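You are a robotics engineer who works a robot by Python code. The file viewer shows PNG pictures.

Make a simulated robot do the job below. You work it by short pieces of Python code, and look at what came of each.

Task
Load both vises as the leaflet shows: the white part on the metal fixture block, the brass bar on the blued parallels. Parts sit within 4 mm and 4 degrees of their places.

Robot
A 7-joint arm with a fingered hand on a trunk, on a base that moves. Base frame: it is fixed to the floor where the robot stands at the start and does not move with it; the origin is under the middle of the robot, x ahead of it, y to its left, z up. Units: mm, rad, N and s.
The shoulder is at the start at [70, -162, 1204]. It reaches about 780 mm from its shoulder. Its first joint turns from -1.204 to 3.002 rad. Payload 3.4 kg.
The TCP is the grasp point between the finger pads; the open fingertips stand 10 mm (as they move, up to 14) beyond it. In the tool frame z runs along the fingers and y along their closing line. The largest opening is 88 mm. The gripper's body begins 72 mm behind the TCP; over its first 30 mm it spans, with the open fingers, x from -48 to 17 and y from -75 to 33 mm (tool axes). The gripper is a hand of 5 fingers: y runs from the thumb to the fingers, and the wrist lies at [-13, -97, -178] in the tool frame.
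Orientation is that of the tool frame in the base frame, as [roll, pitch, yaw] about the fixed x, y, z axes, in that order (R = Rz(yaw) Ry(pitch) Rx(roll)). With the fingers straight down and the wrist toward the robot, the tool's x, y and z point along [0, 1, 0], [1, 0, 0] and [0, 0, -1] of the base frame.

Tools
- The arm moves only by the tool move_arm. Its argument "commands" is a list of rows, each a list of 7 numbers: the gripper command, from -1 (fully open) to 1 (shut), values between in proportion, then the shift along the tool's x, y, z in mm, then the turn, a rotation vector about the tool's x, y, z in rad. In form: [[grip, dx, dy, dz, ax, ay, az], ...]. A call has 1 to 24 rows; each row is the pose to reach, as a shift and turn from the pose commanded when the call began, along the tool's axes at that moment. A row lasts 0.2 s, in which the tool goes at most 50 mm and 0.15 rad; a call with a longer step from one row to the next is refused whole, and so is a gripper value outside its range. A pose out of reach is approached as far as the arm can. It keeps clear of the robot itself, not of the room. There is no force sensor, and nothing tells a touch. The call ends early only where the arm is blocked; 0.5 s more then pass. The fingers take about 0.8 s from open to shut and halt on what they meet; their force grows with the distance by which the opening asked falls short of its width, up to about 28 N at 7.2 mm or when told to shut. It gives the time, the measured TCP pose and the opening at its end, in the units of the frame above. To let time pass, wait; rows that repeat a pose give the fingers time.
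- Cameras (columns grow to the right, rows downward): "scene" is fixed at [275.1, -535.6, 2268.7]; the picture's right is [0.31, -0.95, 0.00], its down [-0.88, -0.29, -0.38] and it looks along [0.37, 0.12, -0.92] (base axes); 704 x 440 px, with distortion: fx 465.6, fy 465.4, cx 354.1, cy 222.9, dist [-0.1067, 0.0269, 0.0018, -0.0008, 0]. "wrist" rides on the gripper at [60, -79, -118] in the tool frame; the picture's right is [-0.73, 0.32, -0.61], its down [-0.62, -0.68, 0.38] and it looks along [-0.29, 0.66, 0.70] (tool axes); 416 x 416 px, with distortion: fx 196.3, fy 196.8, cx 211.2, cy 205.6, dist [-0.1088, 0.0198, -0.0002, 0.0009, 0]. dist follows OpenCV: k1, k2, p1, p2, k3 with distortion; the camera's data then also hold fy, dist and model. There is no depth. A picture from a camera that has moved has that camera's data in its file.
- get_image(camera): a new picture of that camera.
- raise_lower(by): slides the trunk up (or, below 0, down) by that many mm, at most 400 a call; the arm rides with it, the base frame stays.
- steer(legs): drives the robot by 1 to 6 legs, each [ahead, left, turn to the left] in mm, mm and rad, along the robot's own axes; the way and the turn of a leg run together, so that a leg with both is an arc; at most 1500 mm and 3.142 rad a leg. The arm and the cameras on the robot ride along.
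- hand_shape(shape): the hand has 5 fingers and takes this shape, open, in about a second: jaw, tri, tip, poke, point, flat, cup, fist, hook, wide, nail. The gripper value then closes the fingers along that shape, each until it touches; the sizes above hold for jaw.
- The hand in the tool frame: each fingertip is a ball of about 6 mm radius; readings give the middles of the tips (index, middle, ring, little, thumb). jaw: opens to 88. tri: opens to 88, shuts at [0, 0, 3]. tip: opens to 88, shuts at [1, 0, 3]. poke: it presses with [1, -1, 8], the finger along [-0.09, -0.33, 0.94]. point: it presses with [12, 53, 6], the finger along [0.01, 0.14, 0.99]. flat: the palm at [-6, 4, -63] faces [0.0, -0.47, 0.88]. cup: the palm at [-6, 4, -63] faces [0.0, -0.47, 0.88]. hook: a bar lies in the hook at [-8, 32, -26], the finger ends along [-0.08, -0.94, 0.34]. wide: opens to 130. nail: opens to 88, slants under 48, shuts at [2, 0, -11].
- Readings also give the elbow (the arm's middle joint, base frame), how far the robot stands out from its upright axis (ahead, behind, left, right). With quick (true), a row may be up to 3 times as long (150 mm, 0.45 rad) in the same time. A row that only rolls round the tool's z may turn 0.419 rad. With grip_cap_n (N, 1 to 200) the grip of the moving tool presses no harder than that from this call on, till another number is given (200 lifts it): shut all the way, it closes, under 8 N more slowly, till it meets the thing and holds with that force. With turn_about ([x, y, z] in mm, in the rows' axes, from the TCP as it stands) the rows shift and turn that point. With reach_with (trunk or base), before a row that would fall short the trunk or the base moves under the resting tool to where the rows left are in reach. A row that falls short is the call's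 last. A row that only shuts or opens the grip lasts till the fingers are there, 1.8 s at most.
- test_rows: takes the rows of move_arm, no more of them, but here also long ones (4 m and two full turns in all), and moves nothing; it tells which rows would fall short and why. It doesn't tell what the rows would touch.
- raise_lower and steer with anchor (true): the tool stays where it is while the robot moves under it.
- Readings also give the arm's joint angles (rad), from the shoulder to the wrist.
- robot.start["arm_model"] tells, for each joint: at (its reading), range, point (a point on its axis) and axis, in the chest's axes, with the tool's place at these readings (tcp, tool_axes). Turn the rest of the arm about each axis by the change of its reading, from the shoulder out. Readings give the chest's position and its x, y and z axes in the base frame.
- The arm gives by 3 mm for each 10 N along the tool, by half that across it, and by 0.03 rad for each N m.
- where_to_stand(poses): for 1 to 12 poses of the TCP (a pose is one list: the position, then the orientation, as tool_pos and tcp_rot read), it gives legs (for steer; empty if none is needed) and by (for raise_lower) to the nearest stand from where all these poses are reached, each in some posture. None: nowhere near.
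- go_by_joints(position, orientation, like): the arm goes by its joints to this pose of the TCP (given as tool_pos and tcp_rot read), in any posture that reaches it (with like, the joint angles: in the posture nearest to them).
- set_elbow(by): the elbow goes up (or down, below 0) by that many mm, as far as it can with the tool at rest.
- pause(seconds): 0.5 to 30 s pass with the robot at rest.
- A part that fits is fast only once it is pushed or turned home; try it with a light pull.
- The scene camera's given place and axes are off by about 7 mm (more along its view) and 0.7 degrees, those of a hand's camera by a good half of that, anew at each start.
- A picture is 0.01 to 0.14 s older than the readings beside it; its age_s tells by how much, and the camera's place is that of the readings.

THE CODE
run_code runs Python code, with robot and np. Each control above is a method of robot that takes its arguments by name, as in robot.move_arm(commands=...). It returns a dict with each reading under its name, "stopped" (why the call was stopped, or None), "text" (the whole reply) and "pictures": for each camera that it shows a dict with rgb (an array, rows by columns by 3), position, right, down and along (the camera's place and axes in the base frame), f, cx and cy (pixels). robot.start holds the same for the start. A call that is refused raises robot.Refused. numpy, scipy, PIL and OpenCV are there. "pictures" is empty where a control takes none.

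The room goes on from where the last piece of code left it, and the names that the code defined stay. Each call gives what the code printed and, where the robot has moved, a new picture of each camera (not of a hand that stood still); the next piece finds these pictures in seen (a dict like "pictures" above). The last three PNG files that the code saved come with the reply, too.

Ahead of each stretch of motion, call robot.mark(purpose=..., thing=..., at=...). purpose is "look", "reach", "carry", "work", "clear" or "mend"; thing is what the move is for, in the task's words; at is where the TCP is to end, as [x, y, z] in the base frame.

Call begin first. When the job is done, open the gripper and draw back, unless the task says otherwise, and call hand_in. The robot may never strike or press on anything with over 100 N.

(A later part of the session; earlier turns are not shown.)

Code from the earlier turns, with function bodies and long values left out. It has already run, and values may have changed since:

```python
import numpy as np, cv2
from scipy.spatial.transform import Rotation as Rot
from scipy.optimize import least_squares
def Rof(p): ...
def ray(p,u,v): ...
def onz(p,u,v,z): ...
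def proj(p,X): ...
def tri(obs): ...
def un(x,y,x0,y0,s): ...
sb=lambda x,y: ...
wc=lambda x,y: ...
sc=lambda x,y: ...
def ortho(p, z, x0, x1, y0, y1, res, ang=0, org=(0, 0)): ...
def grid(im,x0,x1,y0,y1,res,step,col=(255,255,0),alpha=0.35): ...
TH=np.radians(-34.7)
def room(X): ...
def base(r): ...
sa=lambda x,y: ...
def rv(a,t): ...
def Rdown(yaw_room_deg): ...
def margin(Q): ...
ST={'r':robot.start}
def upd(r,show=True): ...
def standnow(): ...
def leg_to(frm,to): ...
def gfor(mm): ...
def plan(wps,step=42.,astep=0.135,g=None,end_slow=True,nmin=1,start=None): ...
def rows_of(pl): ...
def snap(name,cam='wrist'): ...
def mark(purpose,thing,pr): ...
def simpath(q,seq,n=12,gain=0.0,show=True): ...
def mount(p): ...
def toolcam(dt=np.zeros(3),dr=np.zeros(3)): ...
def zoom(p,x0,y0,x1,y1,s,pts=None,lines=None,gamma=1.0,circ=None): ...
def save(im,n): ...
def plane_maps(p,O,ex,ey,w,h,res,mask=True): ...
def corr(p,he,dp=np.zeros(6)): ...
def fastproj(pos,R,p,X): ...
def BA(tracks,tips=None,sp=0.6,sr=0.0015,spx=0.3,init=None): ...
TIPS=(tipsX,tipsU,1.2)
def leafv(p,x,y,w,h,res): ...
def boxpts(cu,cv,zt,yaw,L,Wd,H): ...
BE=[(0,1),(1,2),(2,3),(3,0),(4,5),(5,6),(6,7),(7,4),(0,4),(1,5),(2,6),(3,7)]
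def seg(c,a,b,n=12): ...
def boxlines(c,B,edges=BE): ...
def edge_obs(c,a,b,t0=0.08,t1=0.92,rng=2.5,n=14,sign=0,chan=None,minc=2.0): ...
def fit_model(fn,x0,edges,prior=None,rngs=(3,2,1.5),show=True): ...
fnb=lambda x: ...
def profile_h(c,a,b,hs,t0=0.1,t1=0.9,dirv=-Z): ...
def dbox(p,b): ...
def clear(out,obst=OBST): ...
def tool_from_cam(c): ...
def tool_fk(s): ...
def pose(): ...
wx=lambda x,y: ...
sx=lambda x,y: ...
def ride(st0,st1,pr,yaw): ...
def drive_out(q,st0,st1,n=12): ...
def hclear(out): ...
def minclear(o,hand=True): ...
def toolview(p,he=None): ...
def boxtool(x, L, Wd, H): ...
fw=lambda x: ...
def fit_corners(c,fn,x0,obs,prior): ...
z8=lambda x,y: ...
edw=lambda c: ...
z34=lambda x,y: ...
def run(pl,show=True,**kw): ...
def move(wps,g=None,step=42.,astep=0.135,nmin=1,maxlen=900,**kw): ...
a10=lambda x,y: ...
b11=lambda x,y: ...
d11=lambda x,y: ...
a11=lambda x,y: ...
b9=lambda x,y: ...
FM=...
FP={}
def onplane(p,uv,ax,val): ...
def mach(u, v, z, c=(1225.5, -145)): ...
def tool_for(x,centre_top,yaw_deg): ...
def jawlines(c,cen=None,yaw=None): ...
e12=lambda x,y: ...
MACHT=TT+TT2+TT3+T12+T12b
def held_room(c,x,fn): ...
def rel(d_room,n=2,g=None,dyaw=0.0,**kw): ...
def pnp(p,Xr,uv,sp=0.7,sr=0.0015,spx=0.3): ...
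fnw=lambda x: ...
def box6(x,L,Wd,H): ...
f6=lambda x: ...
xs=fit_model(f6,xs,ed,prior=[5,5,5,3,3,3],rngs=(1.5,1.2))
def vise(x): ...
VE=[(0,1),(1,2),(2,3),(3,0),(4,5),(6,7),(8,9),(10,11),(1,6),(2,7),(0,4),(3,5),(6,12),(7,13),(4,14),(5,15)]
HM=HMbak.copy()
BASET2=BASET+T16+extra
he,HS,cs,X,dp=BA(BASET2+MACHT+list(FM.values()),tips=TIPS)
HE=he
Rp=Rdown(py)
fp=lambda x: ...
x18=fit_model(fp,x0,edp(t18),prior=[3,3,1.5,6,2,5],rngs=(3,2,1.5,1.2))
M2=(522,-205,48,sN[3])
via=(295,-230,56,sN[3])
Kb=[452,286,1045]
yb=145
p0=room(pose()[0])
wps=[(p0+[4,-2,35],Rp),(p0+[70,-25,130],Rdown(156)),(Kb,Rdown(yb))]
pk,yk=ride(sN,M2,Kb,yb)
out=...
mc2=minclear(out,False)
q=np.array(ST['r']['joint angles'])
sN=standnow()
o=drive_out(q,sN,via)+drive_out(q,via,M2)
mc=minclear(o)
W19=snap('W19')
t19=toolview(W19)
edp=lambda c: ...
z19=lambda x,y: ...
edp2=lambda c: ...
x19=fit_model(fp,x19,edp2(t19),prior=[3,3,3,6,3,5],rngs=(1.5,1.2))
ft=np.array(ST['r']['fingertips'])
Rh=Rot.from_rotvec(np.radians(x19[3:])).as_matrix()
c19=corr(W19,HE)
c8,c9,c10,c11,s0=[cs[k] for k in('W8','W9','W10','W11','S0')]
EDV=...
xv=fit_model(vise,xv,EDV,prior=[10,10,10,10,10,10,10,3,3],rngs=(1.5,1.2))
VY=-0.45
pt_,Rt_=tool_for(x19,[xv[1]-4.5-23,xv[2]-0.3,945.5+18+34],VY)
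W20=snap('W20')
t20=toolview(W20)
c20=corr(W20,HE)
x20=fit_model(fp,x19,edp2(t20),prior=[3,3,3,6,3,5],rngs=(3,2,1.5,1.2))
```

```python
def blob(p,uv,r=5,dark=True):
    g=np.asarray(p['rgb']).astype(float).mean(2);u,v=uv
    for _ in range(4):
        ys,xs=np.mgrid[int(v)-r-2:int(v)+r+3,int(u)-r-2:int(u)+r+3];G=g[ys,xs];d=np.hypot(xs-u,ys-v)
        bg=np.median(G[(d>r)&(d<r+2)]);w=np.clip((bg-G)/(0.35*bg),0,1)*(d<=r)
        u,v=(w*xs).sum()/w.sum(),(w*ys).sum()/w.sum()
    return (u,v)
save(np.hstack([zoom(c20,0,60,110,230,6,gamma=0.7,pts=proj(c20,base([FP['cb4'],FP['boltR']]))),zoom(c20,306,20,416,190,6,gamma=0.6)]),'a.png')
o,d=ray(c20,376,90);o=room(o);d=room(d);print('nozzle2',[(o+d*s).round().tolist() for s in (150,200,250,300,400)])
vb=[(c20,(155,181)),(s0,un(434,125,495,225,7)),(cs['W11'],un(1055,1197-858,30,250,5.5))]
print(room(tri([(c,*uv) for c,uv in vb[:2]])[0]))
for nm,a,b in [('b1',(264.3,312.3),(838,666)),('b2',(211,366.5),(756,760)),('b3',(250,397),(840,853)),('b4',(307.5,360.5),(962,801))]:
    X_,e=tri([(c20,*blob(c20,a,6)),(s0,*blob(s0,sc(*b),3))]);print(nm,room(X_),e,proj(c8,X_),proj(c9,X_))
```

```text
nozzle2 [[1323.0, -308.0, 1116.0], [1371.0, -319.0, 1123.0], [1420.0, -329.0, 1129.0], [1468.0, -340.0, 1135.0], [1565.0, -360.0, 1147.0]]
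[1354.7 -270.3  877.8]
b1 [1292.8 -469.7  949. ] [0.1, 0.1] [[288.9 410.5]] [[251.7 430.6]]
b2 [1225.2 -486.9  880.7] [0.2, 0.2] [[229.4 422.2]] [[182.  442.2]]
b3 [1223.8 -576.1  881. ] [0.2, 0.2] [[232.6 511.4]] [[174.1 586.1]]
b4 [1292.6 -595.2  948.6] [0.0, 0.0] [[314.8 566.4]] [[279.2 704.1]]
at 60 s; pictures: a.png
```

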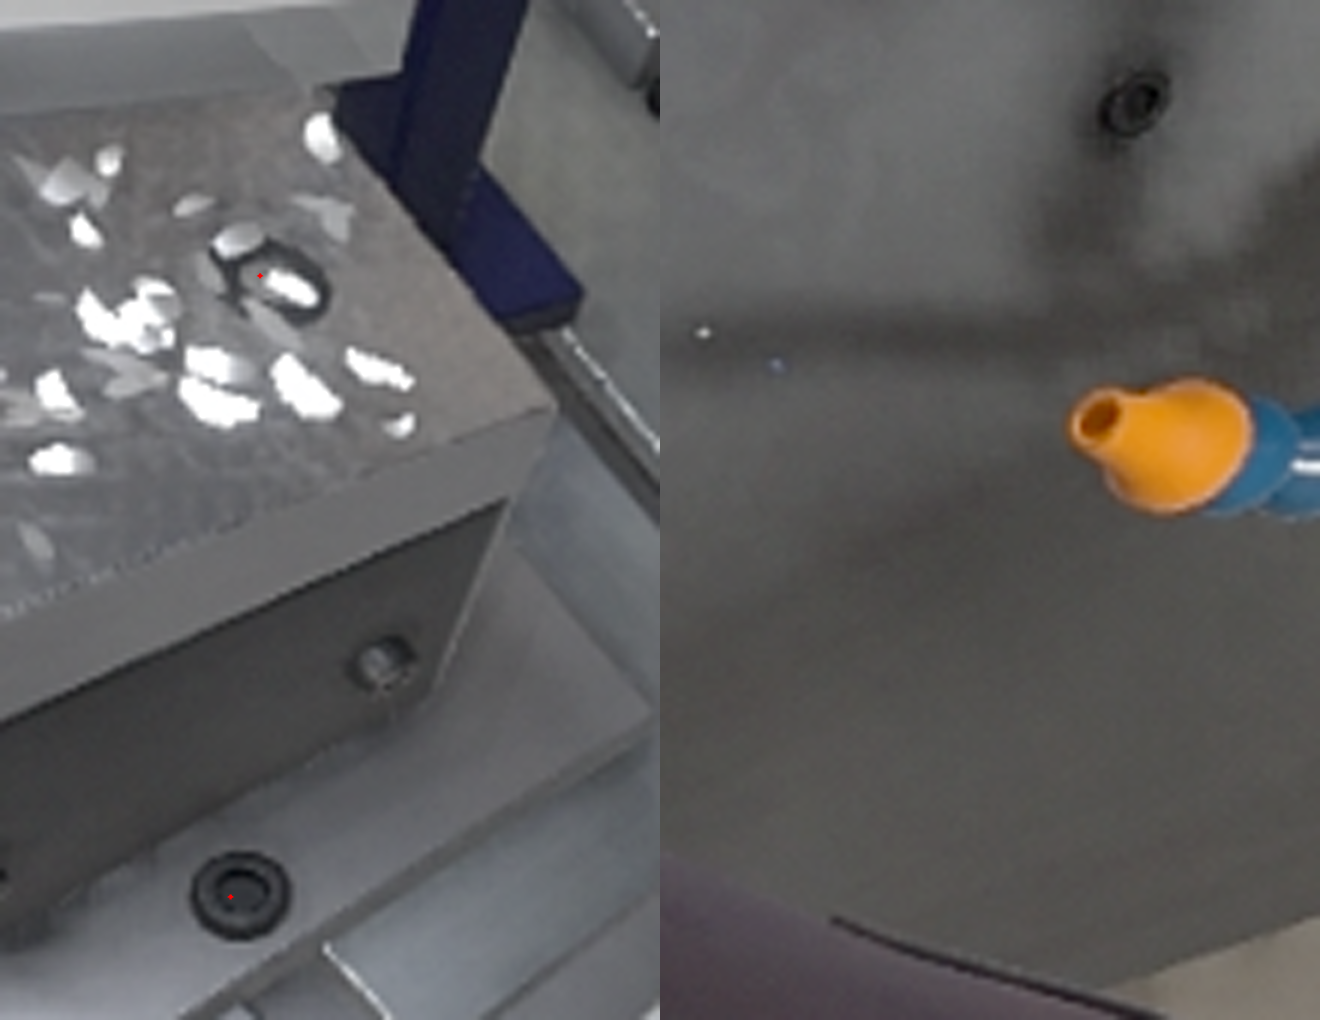

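```python
g19=lambda x,y:un(x,y,215,270,8);g20=lambda x,y:un(x,y,0,60,6);h20=lambda x,y:un(x,y,60,110,5)
FM['boltR'].update(W20=g20(240,895),W19=g19(251,860),W13=e12(107,1345),W14=e12(78,1330))
FM['cb4']=dict(W12=e12(634,1242),W13=e12(701,1243),W14=e12(601,1226),W20=g20(277,282),W19=g19(732,793))
FM['cb3']=dict(W12=e12(315,1037),W13=e12(373,1017),W14=e12(295,1028),W19=g19(592,730))
FM['cb1'].update(W13=e12(705,432),W14=e12(614,480),W19=g19(628,222));FM['cb2'].update(W14=e12(812,661),W19=g19(746,308))
FM['manbolt'].update(W13=e12(251,65),W14=e12(204,111))
FM['vboltFL']=dict(W20=h20(475,355),S0=un(434,125,495,225,7))
FM['farjawL']=dict(W20=h20(750,196),W8=z34(1043,985),W9=z34(957,980),S0=un(560,53,495,225,7))
FM['jawtopL']=dict(W20=h20(531,376),W11=un(1089,1213-858,30,250,5.5),S0=un(434,163,495,225,7))
FM['b1']=dict(W20=blob(c20,(264.3,312.3),6),S0=blob(s0,sc(838,666),3),W8=z34(982,1394))
FM['b2']=dict(W20=blob(c20,(211,366.5),7),S0=blob(s0,sc(756,760),3))
FM['jawRfar']=dict(W20=g20(556,408),W19=g19(783,968))
he,HS,cs,X,dp=BA(BASET2+MACHT+list(FM.values()),tips=TIPS);HE=he
for (k,t),x in zip(FM.items(),X[-len(FM):]):
    FP[k]=room(x)
    if 'W20' in t or 'W19' in t: print(k,room(x),[round(float(np.linalg.norm(proj(cs[c],x)[0]-uv)),1) for c,uv in t.items()])
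print({k:v for k,v in zip(sorted(cs),np.round(dp,3).tolist()) if k in('W19','W20')})
def recam(ed,old,new):
    m={id(old[k]):new[k] for k in old if k in new};return [(m.get(id(c),c),i,j,kw) for c,i,j,kw in ed]
EDV=recam(EDV,dict(W8=c8,W9=c9,W11=c11,S0=s0),cs)
c8,c9,c10,c11,s0,c20=[cs[k] for k in('W8','W9','W10','W11','S0','W20')]
ED20=[(c20,0,1,dict(t0=0.1,t1=0.95)),(c20,3,2,dict(t0=0.1,t1=0.85)),(c20,8,9,dict(t0=0.1,t1=0.8)),(c20,6,12,{}),(c20,1,6,dict(n=4,t0=.3,t1=.7)),(c20,4,5,dict(t0=.1,t1=.7))]
xv=fit_model(vise,xv,EDV+ED20,prior=[10,10,10,10,10,10,10,3,3],rngs=(2,1.5,1.2))
t20=toolview(W20);x20=fit_model(fp,x20,edp2(t20),prior=[3,3,3,6,3,5],rngs=(1.5,1.2))
Bw=held_room(c20,x20,fp)
```

```text
median px 0.05 he [-2.74, 1.61, 1.85] [-0.0011, -0.0075, 0.0002] sd [0.535, 0.4643, 0.6948, 0.001, 0.001, 0.0008]
scene [-0.2289, -5.6633, 2.7347, -0.0034, -0.0036, 0.0074]
cb1 [1202.6 -101.   970.4] [0.1, 0.2, 0.0, 0.2, 0.1, 0.3, 0.1]
cb2 [1247.3 -101.5  970.3] [0.4, 0.2, 0.2, 0.1, 0.3]
boltR [1226.2 -223.8  876.4] [0.1, 0.2, 0.1, 0.2, 0.1, 0.3, 0.1]
cb4 [1248.6 -191.6  969.9] [0.2, 0.2, 0.1, 0.2, 0.1]
cb3 [1202.6 -191.6  970.6] [0.4, 0.0, 0.2, 0.1]
vboltFL [1355.3 -269.9  876.3] [0.0, 0.1]
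farjawL [1368.4 -281.9  972.5] [0.4, 0.5, 0.1, 0.1]
jawtopL [1290.7 -281.6  964.7] [0.1, 0.1, 0.3]
b1 [1292.3 -469.2  949.2] [0.2, 0.2, 0.3]
b2 [1224.6 -486.9  880.3] [0.1, 0.2]
jawRfar [1266.5 -215.8  970.2] [0.1, 0.3]
{'W19': [-0.191, 0.087, 0.039, 0.0, 0.0, 0.0], 'W20': [-0.283, 0.39, 0.131, 0.001, -0.001, -0.0]}
fit [1159.81, 1285.79, -337.65, 113.11, 946.8, 970.31, 969.59, -0.36, 13.97]
  sd [0.04, 0.21, 0.08, 0.14, 0.22, 0.17, 0.24, 0.05, 0.09]
  res [(4, 5, 14, 0.52), (1, 2, 14, -0.06), (6, 7, 13, -0.09), (8, 9, 14, 0.19), (6, 12, 14, 0.37), (4, 5, 13, -0.32), (1, 2, 14, -0.21), (6, 7, 14, 0.1), (8, 9, 14, -0.11), (3, 2, 14, -0.2), (7, 13, 14, 0.29), (6, 12, 14, -0.29), (4, 5, 14, -0.02), (1, 2, 14, 0.09), (6, 7, 14, 0.2), (8, 9, 14, -0.16), (3, 2, 14, -0.2), (7, 13, 14, 0.19), (6, 12, 14, -0.29), (4, 5, 14, -0.11), (1, 2, 14, -0.0), (6, 7, 14, 0.2), (3, 2, 14, -0.1), (8, 9, 14, -0.1), (6, 12, 14, -0.19), (7, 13, 14, -0.0), (0, 1, 7, 0.03), (3, 2, 14, 0.06), (8, 9, 14, -0.1), (6, 12, 13, 0.22), (1, 6, 4, -0.02), (4, 5, 13, -0.13)]
fit [-3.61, -6.39, -6.1, 2.71, 7.45, 6.66]
  sd [0.21, 0.56, 0.68, 0.8, 0.54, 0.41]
  res [(3, 0, 4, 0.23), (0, 1, 14, 0.32), (2, 3, 14, 0.1), (4, 5, 10, -0.06), (0, 4, 4, -0.37), (1, 2, 4, 0.06), (1, 5, 5, 0.11), (4, 5, 6, 0.07)]
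held top centre [1262.1 -338.5  996.7] axis heading -87.65 bottom z [980.3 977.5 977.2 980. ] tool [1268.  -334.5  990.4]
at 60 s; pictures: none, as the robot has not moved
```

```python
def goto_rel(c,pr,R,**kw):
    """plan to a room pose, measured from the refined camera c of the present pose"""
    pt,Rt=tool_from_cam(c);p0,Ra=pose()
    return room(p0+(base(pr)-pt)),R@Rt.T@Ra
VY=-0.4
pt_,Rt_=tool_for(x20,[1254,-337.85,946.0+18],VY)
pt_,Rt_=goto_rel(c20,pt_,Rt_);print(pt_)
mark('carry','blued parallel',pt_)
move([(pt_+[0,0,16],Rt_),(pt_,Rt_)],step=12)
print(ST['r']['fingertips'])
W21=snap('W21');t21=toolview(W21);c21=corr(W21,HE)
x21=fit_model(fp,x20,edp2(t21),prior=[3,3,3,6,3,5],rngs=(3,2,1.5,1.2))
Bw=held_room(c21,x21,fp)
save(zoom(c21,90,120,300,340,6,lines=[(l,(0,255,0)) for l in boxlines(c21,vise(xv),VE)]+boxlines(t21,fp(x21)),gamma=0.7),'a.png')
```

```text
[1259.3 -334.2  958. ]
t 61.7 tcp(room) [1261. -334.  961.] yaw 6.47 zdir [0.058, -0.123, -0.991] gap 3.2 stopped None
   stand [ 514.3 -203.6   47.9 1292.1] q [1.349, 1.456, -1.941, 1.187, 1.03, -0.52, 0.93] elbow [ 941.3 -416.3 1268. ] out [444.0, 261.0, 261.0, 687.0]
[[4.3, 5.8, 3.4], [-9.7, 3.4, 3.9], [-21.6, 3.9, -1.1], [-36.4, 0.5, -9.4], [-0.3, -11.4, 1.3]]
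fit [-4.87, -6.35, -6.64, 2.26, 9.04, 8.3]
  sd [0.2, 0.55, 0.67, 0.76, 0.5, 0.4]
  res [(3, 0, 4, 0.26), (0, 1, 14, 0.3), (2, 3, 13, 0.17), (4, 5, 10, -0.05), (0, 4, 4, -0.32), (1, 2, 4, 0.08), (1, 5, 5, 0.19), (4, 5, 6, 0.23)]
held top centre [1255.9 -335.9  966.8] axis heading -91.79 bottom z [950.5 947.  947.1 950.6] tool [1262.1 -331.2  959.9]
Traceback (most recent call last):
  File "code65", line 15, in <module>
    save(zoom(c21,90,120,300,340,6,lines=[(l,(0,255,0)) for l in boxlines(c21,vise(xv),VE)]+boxlines(t21,fp(x21)),gamma=0.7),'a.png')
         ~~~~^^^^^^^^^^^^^^^^^^^^^^^^^^^^^^^^^^^^^^^^^^^^^^^^^^^^^^^^^^^^^^^^^^^^^^^^^^^^^^^^^^^^^^^^^^^^^^^^^^^^^^^^^^^^^^^
  File "code16", line 24, in zoom
    cv2.polylines(im,[np.array([f(q) for q in l],np.int32)],False,col,1,cv2.LINE_AA,4)
                      ~~~~~~~~^^^^^^^^^^^^^^^^^^^^^^^^^^^^
OverflowError: Python integer -41884575177 out of bounds for int32
at 62 s; pictures: scene, wrist
```

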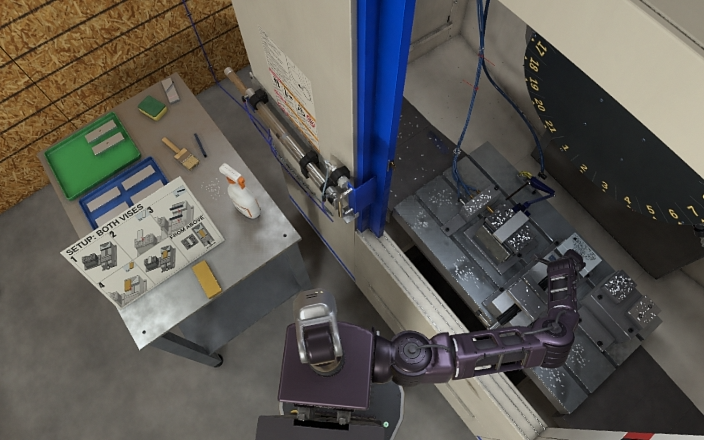

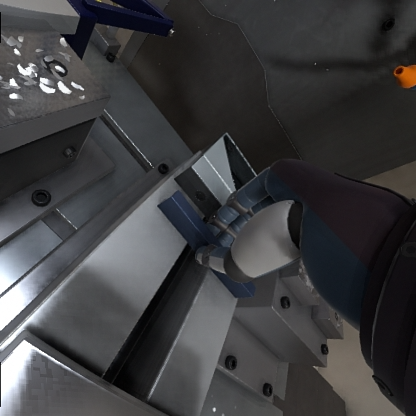

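```python
def seg(c,a,b,n=16):
    X_=a+np.outer(np.linspace(0,1,n),b-a);cc=(X_-c['position'])@Rof(c)
    ok=(cc[:,2]>0)&(np.hypot(cc[:,0],cc[:,1])<2.0*cc[:,2])
    return proj(c,X_[ok]) if ok.sum()>1 else np.array([[-50.,-50],[-51,-51]])
def autopnp(p,keys=('boltR','vboltFL','b1','b2','manbolt','b3','b4'),show=True):
    c=corr(p,HE);Xs=[];uv=[];used=[]
    for k in keys:
        if k not in FP: continue
        X_=base(FP[k]);cc=(X_-c['position'])@Rof(c)
        if cc[2]<=0 or np.hypot(*cc[:2])>1.6*cc[2]: continue
        q=proj(c,X_)[0];r=int(np.clip(round(np.linalg.norm(proj(c,X_+8.5*np.array(c['right']))[0]-q)+1),4,10))
        if min(q)<r+8 or max(q)>416-r-8 or HM[int(q[1]),int(q[0])]: continue
        b=blob(c,q,r)
        if np.isfinite(b).all() and np.linalg.norm(np.array(b)-q)<4.5: Xs.append(FP[k]);uv.append(b);used.append(k)
    print(used);return pnp(p,Xs,uv,spx=0.4)
for nm,a,b in [('b3',(250,397),(840,853)),('b4',(307.5,360.5),(962,801))]:
    FP[nm]=room(tri([(c20,*blob(c20,a,6)),(s0,*blob(s0,sc(*b),3))])[0])
c21=autopnp(W21)
Bw=held_room(c21,x21,fp)
fpr=lambda x:box6(x,104,9,18)
B_=fpr([1255,-336,946.5+18,0,0,89])
save(np.hstack([zoom(c21,140,170,270,310,6,gamma=0.55),zoom(c21,140,170,270,310,6,lines=[(l,(0,255,0)) for l in boxlines(c21,vise(xv),VE)]+boxlines(t21,fp(x21)),gamma=0.55)]),'a.png')
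```

```text
['boltR', 'vboltFL', 'b1', 'b2', 'b3', 'b4']
pnp [-2.0527, -0.7623, 0.5478, -0.0007, 0.0011, -0.0022] res [0.3, 0.9, 0.5, 0.4, 0.3, 0.2]
held top centre [1254.6 -337.9  967.5] axis heading -91.76 bottom z [951.1 947.8 947.9 951.2] tool [1260.8 -333.2  960.6]
at 62 s; pictures: a.png
```

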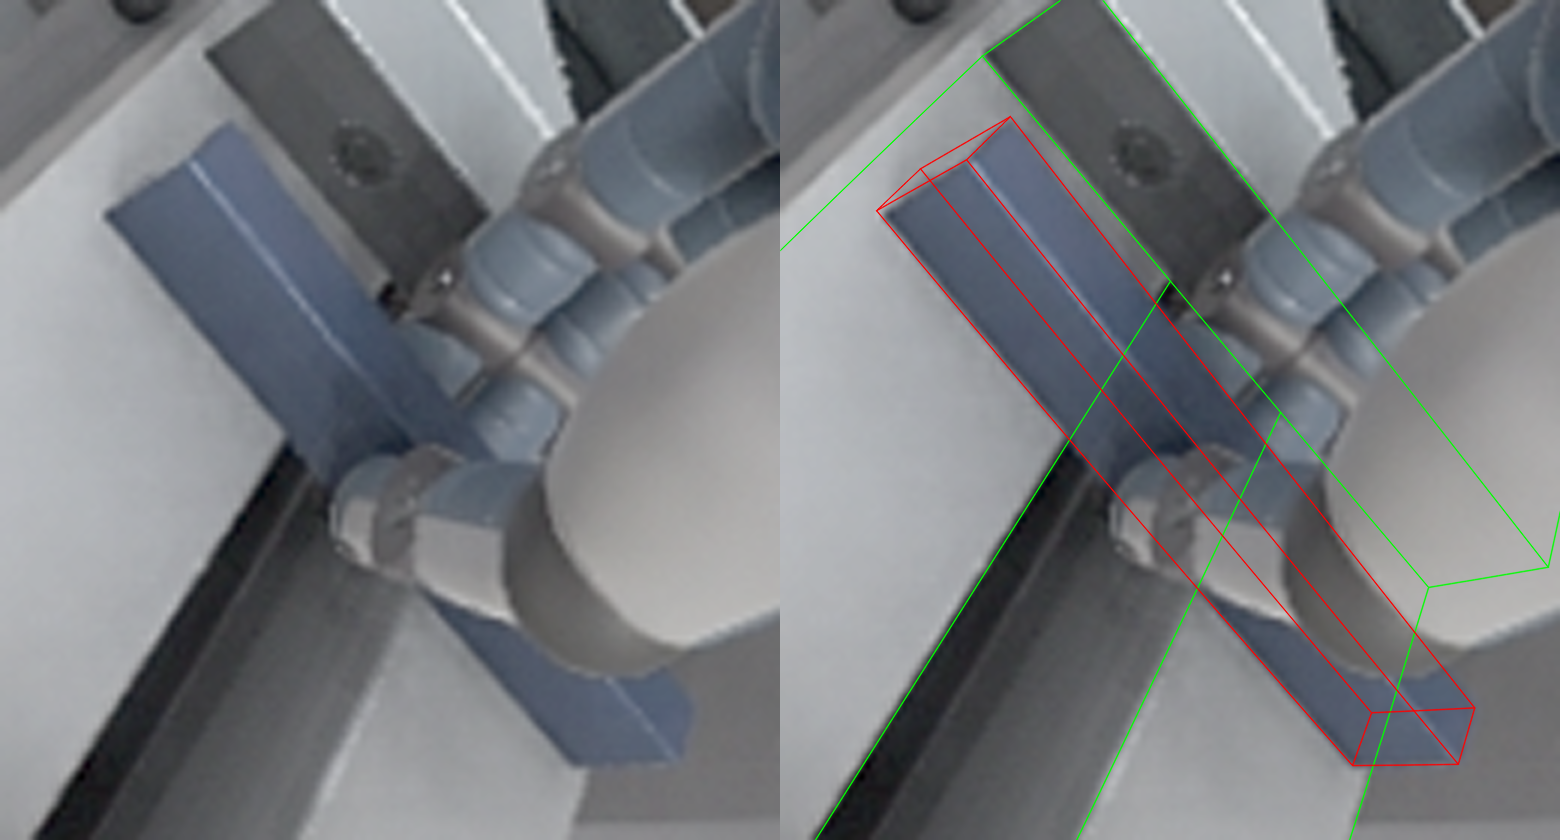

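```python
p0,Ra=pose()
mark('work','blued parallel',[1318,-338,967])
d=lambda *a:p0+base(a)
run([(d(0,0,-1.2),Ra,1.0),(d(0,0,-1.2),Ra,gfor(18)),(d(-3,0,6),Ra,gfor(18)),(d(-5,0,18),Ra,gfor(18)),(d(-6,0,27),Ra,gfor(18))])
print(ST['r']['fingertips'])
W22=snap('W22');c22=autopnp(W22)
fpl=lambda x:boxpts(x[0],x[1],x[2],x[3],x[4],9,18)
B_=fpl([1254.5,-338,964.7,88.5,104])
save(np.hstack([zoom(c22,125,180,255,320,6,gamma=0.55),zoom(c22,125,180,255,320,6,lines=[(l,(0,255,0)) for l in boxlines(c22,vise(xv),VE)]+boxlines(c22,B_),gamma=0.55)]),'a.png')
```

```text
t 63.8 tcp(room) [1253.9 -333.9  986.7] yaw 6.46 zdir [0.058, -0.125, -0.991] gap 19.1 stopped None
   stand [ 514.9 -203.7   47.9 1292.1] q [1.4, 1.524, -1.885, 1.286, 1.011, -0.62, 0.892] elbow [ 933.9 -435.  1276.9] out [439.0, 261.0, 261.0, 691.0]
[[4.8, 15.1, 2.8], [-9.3, 17.1, 3.8], [-24.3, 15.6, -0.3], [-35.4, 16.6, -9.6], [0.2, -15.6, 2.0]]
['boltR', 'vboltFL', 'b1', 'b2', 'b3', 'b4']
pnp [-1.2775, -0.2047, 0.797, -0.0005, 0.0006, -0.0016] res [0.2, 1.0, 0.4, 0.6, 0.5, 0.1]
at 64 s; pictures: scene, wrist, a.png
```

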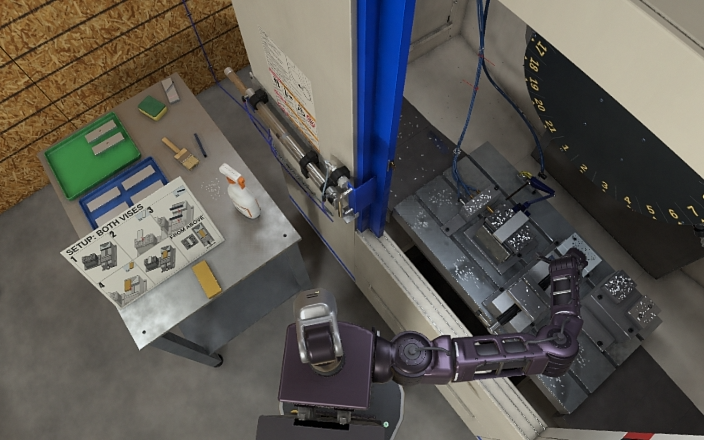

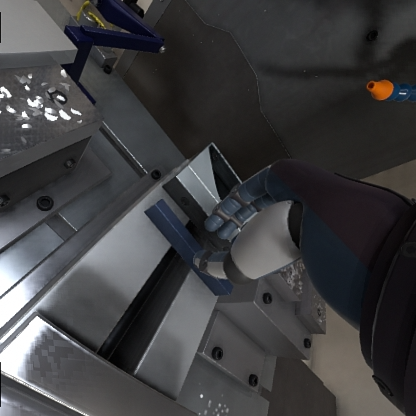

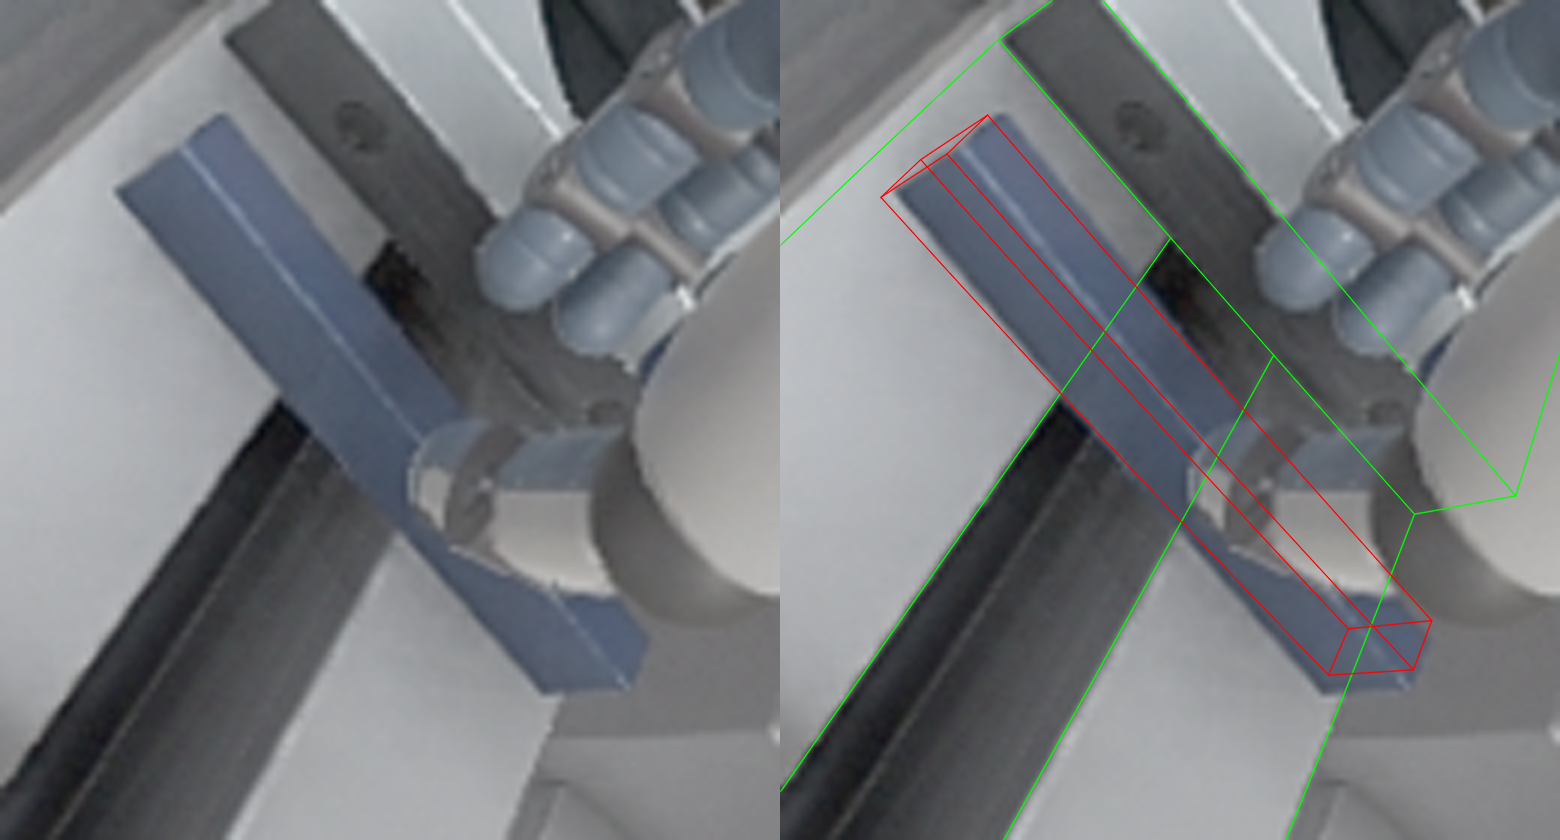

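```python
def edge_pnp(p,edges,B,c0=None,sp=0.8,sr=0.0018,rngs=(3,2,1.5),pts=None):
    d=np.zeros(6)
    for rng in rngs:
        c=corr(p,HE,d);obs=[(i,j,edge_obs(c,B[i],B[j],rng=rng,**kw)) for i,j,kw in edges]
        obs=[(i,j,np.array([o[0] for o in ob]),np.array([o[1] for o in ob])) for i,j,ob in obs if len(ob)]
        def res(y,split=False):
            c=corr(p,HE,y);r=[]
            for i,j,t,uv in obs:
                X_=B[i]+np.outer(t,B[j]-B[i]);q=proj(c,X_);e=proj(c,X_+1e-3*(B[j]-B[i]))-q;e/=np.linalg.norm(e,axis=1)[:,None]
                r.append(((uv-q)[:,1]*e[:,0]-(uv-q)[:,0]*e[:,1])/(0.3*np.sqrt(len(t)/2)))
            if split: return r
            return np.r_[np.concatenate(r),y[:3]/sp,y[3:]/sr]
        d=least_squares(res,d,x_scale=[1,1,1,.003,.003,.003],loss='soft_l1').x
    print('cam',np.round(room(d[:3]),2).tolist(),np.round(d[3:],4).tolist(),[(i,j,len(r),round(float(np.median(r)*0.3*np.sqrt(len(r)/2)),2)) for (i,j,t,uv),r in zip(obs,res(d,True))])
    return corr(p,HE,d)
Bv=vise(xv)
c22=edge_pnp(W22,[(0,1,dict(t0=0.15,t1=0.95)),(3,2,dict(t0=0.15,t1=0.65)),(8,9,dict(t0=0.15,t1=0.65)),(6,12,{}),(1,6,dict(n=4,t0=.3,t1=.7)),(4,5,dict(t0=.1,t1=.9)),(6,7,dict(t0=.05,t1=.25,n=6)),(1,2,dict(t0=.05,t1=.3,n=6))],Bv)
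z22=lambda x,y:un(x,y,125,180,6)
fpb=lambda x:boxpts(x[0],x[1],x[2],x[3],x[4],x[5],x[6])
xa=fit_corners(c22,fpb,np.array([1254.5,-338,964.7,88.5,104,9,18]),[(1,z22(222,112)),(2,z22(180,147)),(6,z22(113,190)),(7,z22(542,694)),(3,z22(630,690)),(0,z22(651,638))],np.array([5,5,1,8,3,1,1.]));print(xa)
sm=dict(n=4,t0=.3,t1=.7)
eda=[(c22,0,1,dict(t0=0.55)),(c22,1,2,sm),(c22,2,6,sm),(c22,6,7,dict(t1=0.4)),(c22,6,7,dict(t0=0.72,n=6)),(c22,3,7,sm),(c22,3,0,sm)]
xa=fit_model(fpb,xa,eda,prior=[5,5,0.7,8,3,1,0.5],rngs=(1.5,1.2))
def Rtilt(yaw,t):
    R=Rdown(yaw);return R@rv(np.array([1.,0,0]),np.radians(-t))   # t>0: fingers point along +y
print(room(Rtilt(0,18)[:,2]))
sN=standnow();qn=ST['r']['joint angles'];pn=room(pose()[0])
TH_=np.array([0.5,-50.5,1.3]);Rq=Rtilt(VY,19)
def tcp_for_tip(tip,pr,R): return np.array(pr)-room(R@tip)
a_=tcp_for_tip(TH_,[1238,-337.7,951],Rq);b_=tcp_for_tip(TH_,[1272,-337.9,951],Rq);print(a_,b_)
print('finger tips',b_+room(np.array(robot.start['fingertips'])@Rq.T))
q,out=simpath(qn,[(sN,pn,Rdown(6)),(sN,a_+[-10,0,22],Rq),(sN,a_,Rq),(sN,b_,Rq)],gain=0.03)
```

```text
cam [-0.69, -1.04, 0.6] [-0.0007, 0.0005, -0.0022] [(0, 1, 6, -0.92), (3, 2, 14, -0.12), (8, 9, 14, -0.07), (6, 12, 13, 0.23), (1, 6, 4, 0.16), (4, 5, 8, 0.14), (6, 7, 6, 0.07), (1, 2, 6, -0.18)]
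[1254.2 -338.9  964.8   85.7  104.1    9.2   18.2]
fit [1254.34, -338.77, 964.87, 85.66, 104.37, 9.42, 18.5]
  sd [0.52, 0.4, 0.69, 0.17, 0.63, 0.32, 0.43]
  res [(0, 1, 13, 0.0), (1, 2, 4, 0.09), (2, 6, 4, -0.2), (6, 7, 14, -0.01), (6, 7, 6, 0.09), (3, 7, 4, 0.15), (3, 0, 4, 0.08)]
[ 0.3 -0.  -1. ]
[1285.3 -338.5  968.7] [1319.3 -338.7  968.7]
finger tips [[1366.7 -333.7  983.4]
 [1367.7 -348.2  982.5]
 [1366.9 -361.9  985.2]
 [1358.6 -374.6  999.2]
 [1272.  -337.9  951. ]]
   -> [1275.3 -338.5  990.7] err 0.0 m 0.70 [1.23, 1.55, -1.86, 1.34, 0.29, -0.48, 1.78] elbow [ 929.6 -445.4 1273.5] sh [ 681.4 -260.  1292.1]
   -> [1285.3 -338.5  968.7] err 0.0 m 0.76 [1.11, 1.48, -1.81, 1.23, 0.22, -0.43, 1.89] elbow [ 939.8 -429.  1261.2] sh [ 681.4 -260.  1292.1]
   -> [1319.3 -338.7  968.7] err 0.0 m 0.79 [1.09, 1.36, -1.77, 0.98, 0.41, -0.3, 1.7] elbow [ 953.7 -401.4 1245.4] sh [ 681.4 -260.  1292.1]
at 64 s; pictures: none, as the robot has not moved
```

```python
tc=toolcam(HE[:3],HE[3:])
def on_x(uv,x):
    o,d=ray(tc,*uv);return o+d*(x-o[0])/d[0]
print('thumb IP open',on_x(un(196,810,165,175,7),8),'59',on_x(un(985-770,770,165,175,7),8),'19',on_x(un(478,490,125,180,6),8))
print('thumb MCP open',on_x(un(480,720,165,175,7),10),'59',on_x(un(1270-770,770,165,175,7),10))
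print('index DIP 33',on_x(un(652,375,110,140,6),12),'PIP',on_x(un(760,278,110,140,6),13),'shut DIP',on_x(un(655,425,125,160,7.5),12),'PIP',on_x(un(793,283,125,160,7.5),13))
print('index DIP 59',on_x(un(1172-770,150,165,175,7),12),'open',on_x(un(425,100,165,175,7),12))
```

```text
thumb IP open [  8.  -46.2 -17.6] 59 [  8.  -42.8 -18. ] 19 [  8.  -27.4 -17.4]
thumb MCP open [ 10.  -43.9 -51.4] 59 [ 10.  -47.5 -54.5]
index DIP 33 [12. 27. -9.] PIP [ 13.   32.3 -29.2] shut DIP [12.  11.1 -9.1] PIP [ 13.   20.6 -27.1]
index DIP 59 [ 12.   33.3 -10.8] open [ 12.   42.6 -11. ]
at 64 s; pictures: none, as the robot has not moved
```

```python
Rq=Rtilt(VY,24);TH_=np.array([0.2,-39.5,1.5])
def W_(c,tip,pr,R):
    p,R2=goto_rel(c,tcp_for_tip(tip,pr,R),R);return p,R2
vb_=-338.5
wA=W_(c22,TH_,[1233,vb_,974],Rq);wB=W_(c22,TH_,[1236,vb_,952],Rq);wC=W_(c22,TH_,[1271,vb_-0.2,951.5],Rq)
pl=plan([wA,wB],step=16,astep=0.12,g=gfor(66))
g_=gfor(66)
pl+=[(base(wB[0]+(wC[0]-wB[0])*f),wC[1],g_) for f in (0.15,0.35,0.55,0.75,0.9,1.0)]
print(len(pl));t=robot.test_rows(commands=rows_of(pl))['text'];print(t);assert 'every row is in reach' in t
mark('work','blued parallel',wC[0])
run(pl)
print(ST['r']['fingertips'])
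W23=snap('W23');c23=corr(W23,HE)
p0,Ra=pose();print('tips',room(p0+np.array(ST['r']['fingertips'])@Ra.T))
B_=fpb([1281.1,-338.5,964.8,89.6,104,9.2,18.2])
save(np.hstack([zoom(c23,90,200,270,380,4.5,gamma=0.55),zoom(c23,90,200,270,380,4.5,lines=[(l,(0,255,0)) for l in boxlines(c23,vise(xv),VE)]+boxlines(c23,B_),gamma=0.55)]),'a.png')
```

```text
13
every row is in reach
fingertips at the last pose, as now bent (base frame): [[894.0, -1026.0, 972.0], [888.0, -1039.0, 973.0], [876.0, -1049.0, 976.0], [868.0, -1057.0, 985.0], [868.0, -1013.0, 961.0]]
t 67.8 tcp(room) [1303.8 -338.   971.3] yaw -0.69 zdir [0.404, -0.006, -0.915] gap 69.8 stopped None
   stand [ 514.8 -203.7   47.9 1292.1] q [1.222, 1.426, -1.97, 1.154, 0.007, -0.435, 2.138] elbow [ 941.7 -415.6 1256.6] out [467.0, 261.0, 261.0, 736.0]
[[5.3, 39.2, 3.9], [-8.7, 39.3, 2.1], [-22.9, 38.4, 1.1], [-36.1, 39.7, -12.6], [-0.5, -39.4, 2.7]]
tips [[1341.3 -333.2  983.6]
 [1340.4 -347.2  985.3]
 [1339.  -361.4  985.9]
 [1334.5 -374.5  999. ]
 [1268.8 -338.1  952.9]]
at 68 s; pictures: scene, wrist, a.png
```

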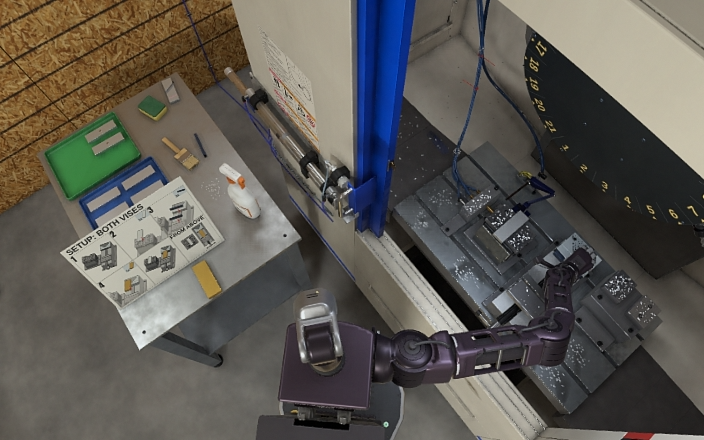

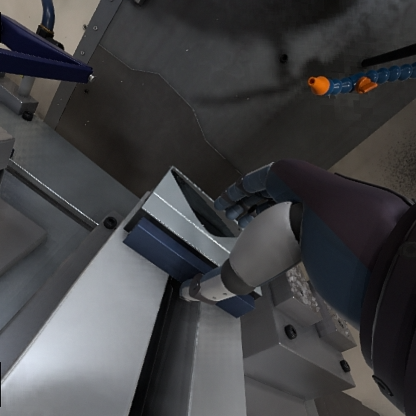

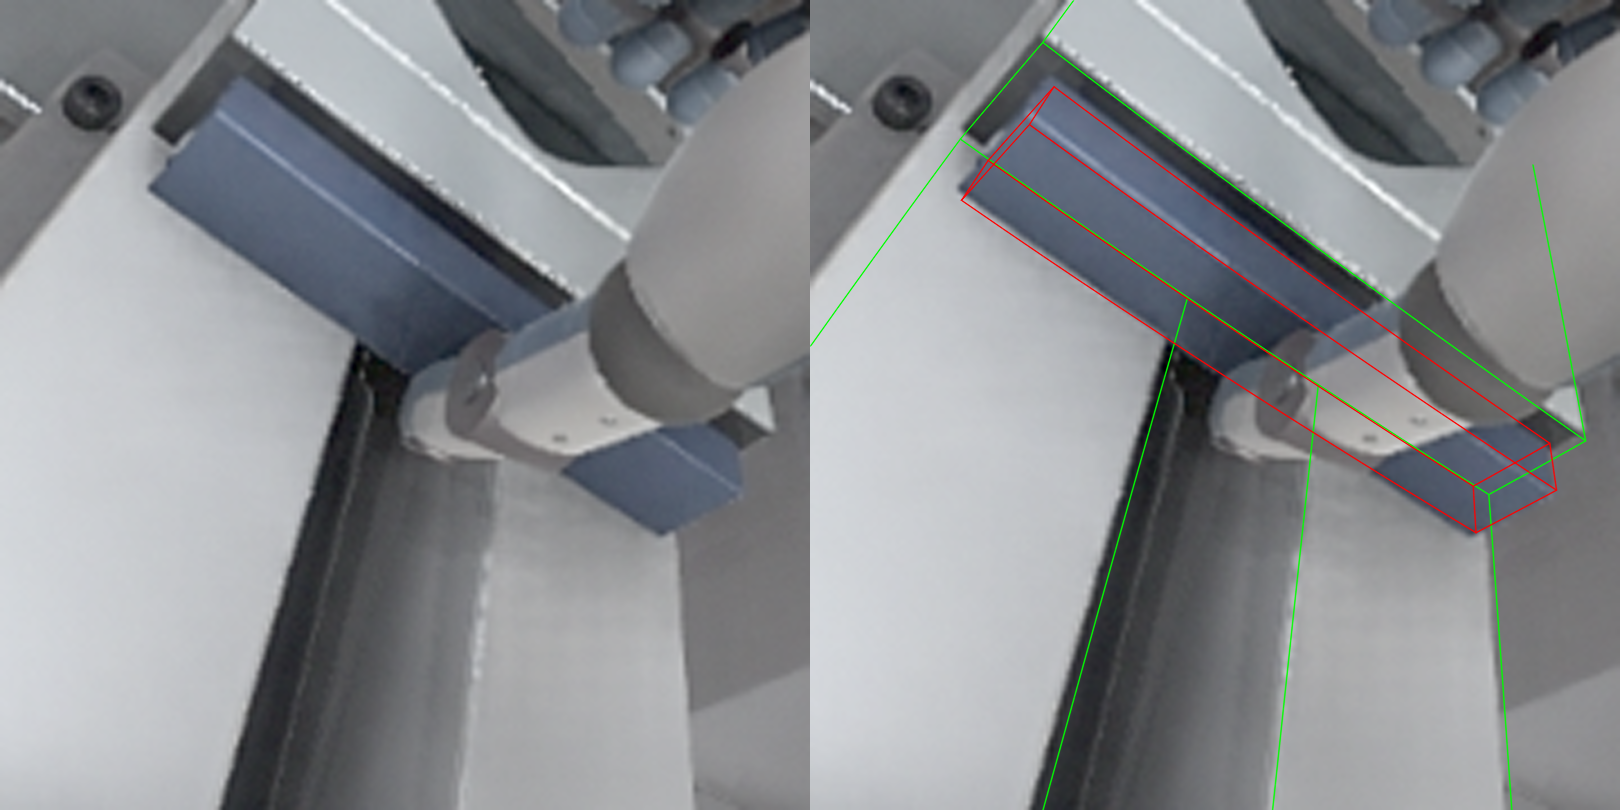

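```python
c23=edge_pnp(W23,[(3,2,dict(t0=0.35,t1=0.85)),(8,9,dict(t0=0.35,t1=0.85)),(6,12,{}),(1,6,dict(n=4,t0=.3,t1=.7)),(6,7,dict(t0=.05,t1=.5,n=10)),(0,1,dict(t0=0.4,t1=0.95)),(2,7,dict(n=3,t0=.7,t1=.9))],Bv)
sm=dict(n=4,t0=.3,t1=.7)
eda=lambda c:[(c,0,1,dict(t0=0.5)),(c,1,2,sm),(c,2,6,sm),(c,6,7,dict(t1=0.4)),(c,6,7,dict(t0=0.78,n=6)),(c,3,7,sm),(c,3,0,sm)]
xa=fit_model(fpb,[1280.5,-338.3,964.8,88.8,104.3,9.3,18.3],eda(c23),prior=[5,5,0.4,8,1,0.3,0.3],rngs=(2,1.5,1.2))
def gaps(x,uf,sgn):
    B_=room(fpb(x))[:4];a=np.radians(xv[7]);uu=(B_[:,0]-1225)*np.cos(a)+(B_[:,1]-xv[2])*np.sin(a)+1225
    vv=-(B_[:,0]-1225)*np.sin(a)+(B_[:,1]-xv[2])*np.cos(a)
    print('corner u from jaw',sgn*(uf-uu),'v',vv,'centre v %.1f'%vv.mean(),'angle %.1f'%(x[3]-90-xv[7]))
gaps(xa,xv[1],1)
save(zoom(c23,110,195,275,330,8,lines=[(l,(0,255,0)) for l in boxlines(c23,vise(xv),VE)]+boxlines(c23,fpb(xa),[(0,1),(1,2),(2,6),(6,7),(3,7),(3,0)]),gamma=0.55),'a.png')
o,d=ray(c23,312,81);print('nozzle2',room(tri([(c23,312,81),(c20,377,90)])[0]))
```

```text
cam [-1.2, -1.11, 0.33] [0.0006, -0.0006, -0.002] [(3, 2, 11, -0.0), (8, 9, 14, -0.3), (6, 12, 14, 0.1), (1, 6, 4, 0.03), (6, 7, 10, -0.2), (2, 7, 3, 0.08)]
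fit [1280.27, -338.36, 965.12, 88.32, 105.02, 9.43, 18.69]
  sd [0.59, 0.39, 0.49, 0.14, 0.68, 0.24, 0.27]
  res [(0, 1, 14, -0.0), (1, 2, 4, -0.09), (2, 6, 4, 0.31), (6, 7, 14, 0.0), (6, 7, 6, 0.01), (3, 7, 4, 0.05), (3, 0, 4, 0.14)]
corner u from jaw [ 2.  -0.4  9.  11.4] v [-53.   52.   52.2 -52.8] centre v -0.4 angle -1.3
nozzle2 [1439.3 -334.  1132.3]
at 68 s; pictures: a.png
```

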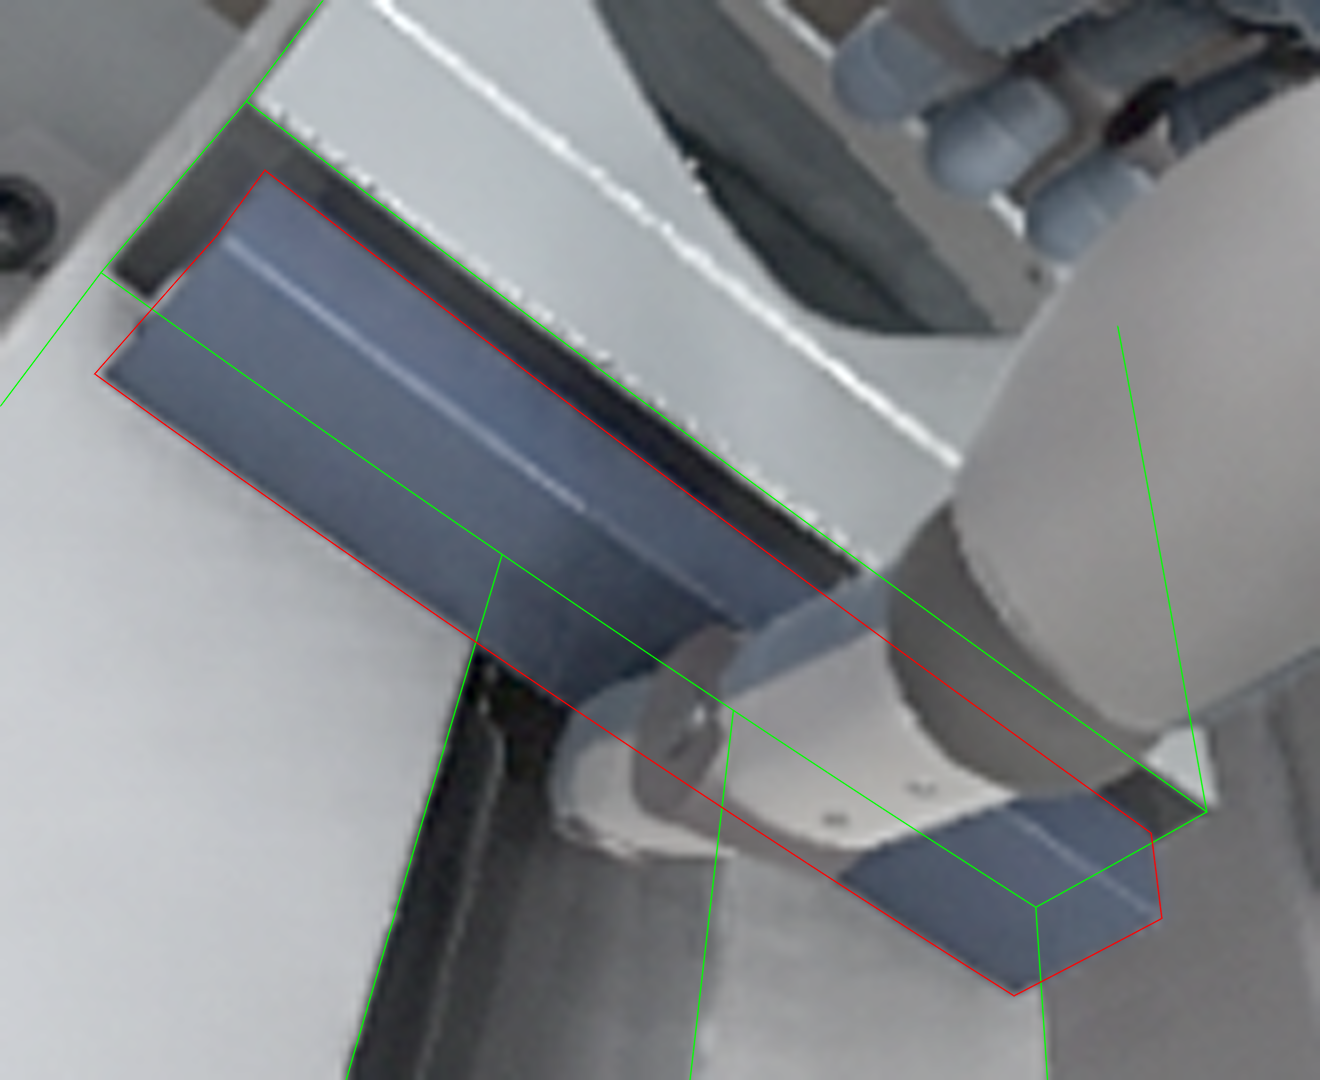

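```python
c0,c1,c16,c19=[cs[k] for k in('W0','W1','W16','W19')]
for z in (150,200,250,300):
    print(z,'front edge S0',room(onz(s0,*sa(640,812),z)),'W16',room(onz(c16,*wc(263,880),z)),'W1',room(onz(c1,85,265.5,z)),'| left W0',room(onz(c0,*wc(140,445),z)),room(onz(c0,*wc(240,790),z)))
print('top left edge',room(onz(c0,*wc(98,18),820)),room(onz(c0,*wc(331,824),820)),room(onz(c0,*wc(205,440),820)))
print('other table leg',room(onz(c16,*wc(622,338),0)),'shelf leg',room(onz(c16,*wc(260,267),0)),'door',room(onz(c16,*wc(390,222),0)))
ims=[grid(ortho(c,0,-1200,600,-600,1800,3.2,ang=TH),-1200,600,-600,1800,3.2,200) for c in (c16,cs['W17'])]
save(np.hstack(ims),'a.png')
for c,nm in((s0,'S'),):
    print('brush',[room(onz(s0,*sb(*a),830)) for a in[(600,350),(722,495),(762,462),(700,395)]],'tray',[room(onz(s0,*sb(*a),845)) for a in[(545,437),(222,632),(497,430),(175,630)]])
```

```text
150 front edge S0 [395.1 299.1 150. ] W16 [453.3 295.9 150. ] W1 [376.7 289.9 150. ] | left W0 [ 132.6 1080.8  150. ] [131.  400.6 150. ]
200 front edge S0 [398.4 285.5 200. ] W16 [455.  290.9 200. ] W1 [373.6 282.1 200. ] | left W0 [ 126.6 1045.2  200. ] [125.1 394.5 200. ]
250 front edge S0 [401.7 271.9 250. ] W16 [456.7 286.  250. ] W1 [370.4 274.2 250. ] | left W0 [ 120.6 1009.7  250. ] [119.2 388.4 250. ]
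300 front edge S0 [405.  258.2 300. ] W16 [458.4 281.1 300. ] W1 [367.2 266.3 300. ] | left W0 [114.6 974.1 300. ] [113.3 382.3 300. ]
top left edge [ 108.5 1159.8  820. ] [100.6 272.9 820. ] [100.3 606.7 820. ]
other table leg [-1425.2  1287.      0. ] shelf leg [-976.2   88.2    0. ] door [-1414.1   380.      0. ]
brush [array([533.7, 904.4, 830. ]), array([548.3, 719.2, 830. ]), array([588.9, 725.5, 830. ]), array([579.4, 812.7, 830. ])] tray [array([459.1, 846.5, 845. ]), array([169.8, 852.9, 845. ]), array([430.5, 877.6, 845. ]), array([139.2, 879.1, 845. ])]
at 68 s; pictures: a.png
```

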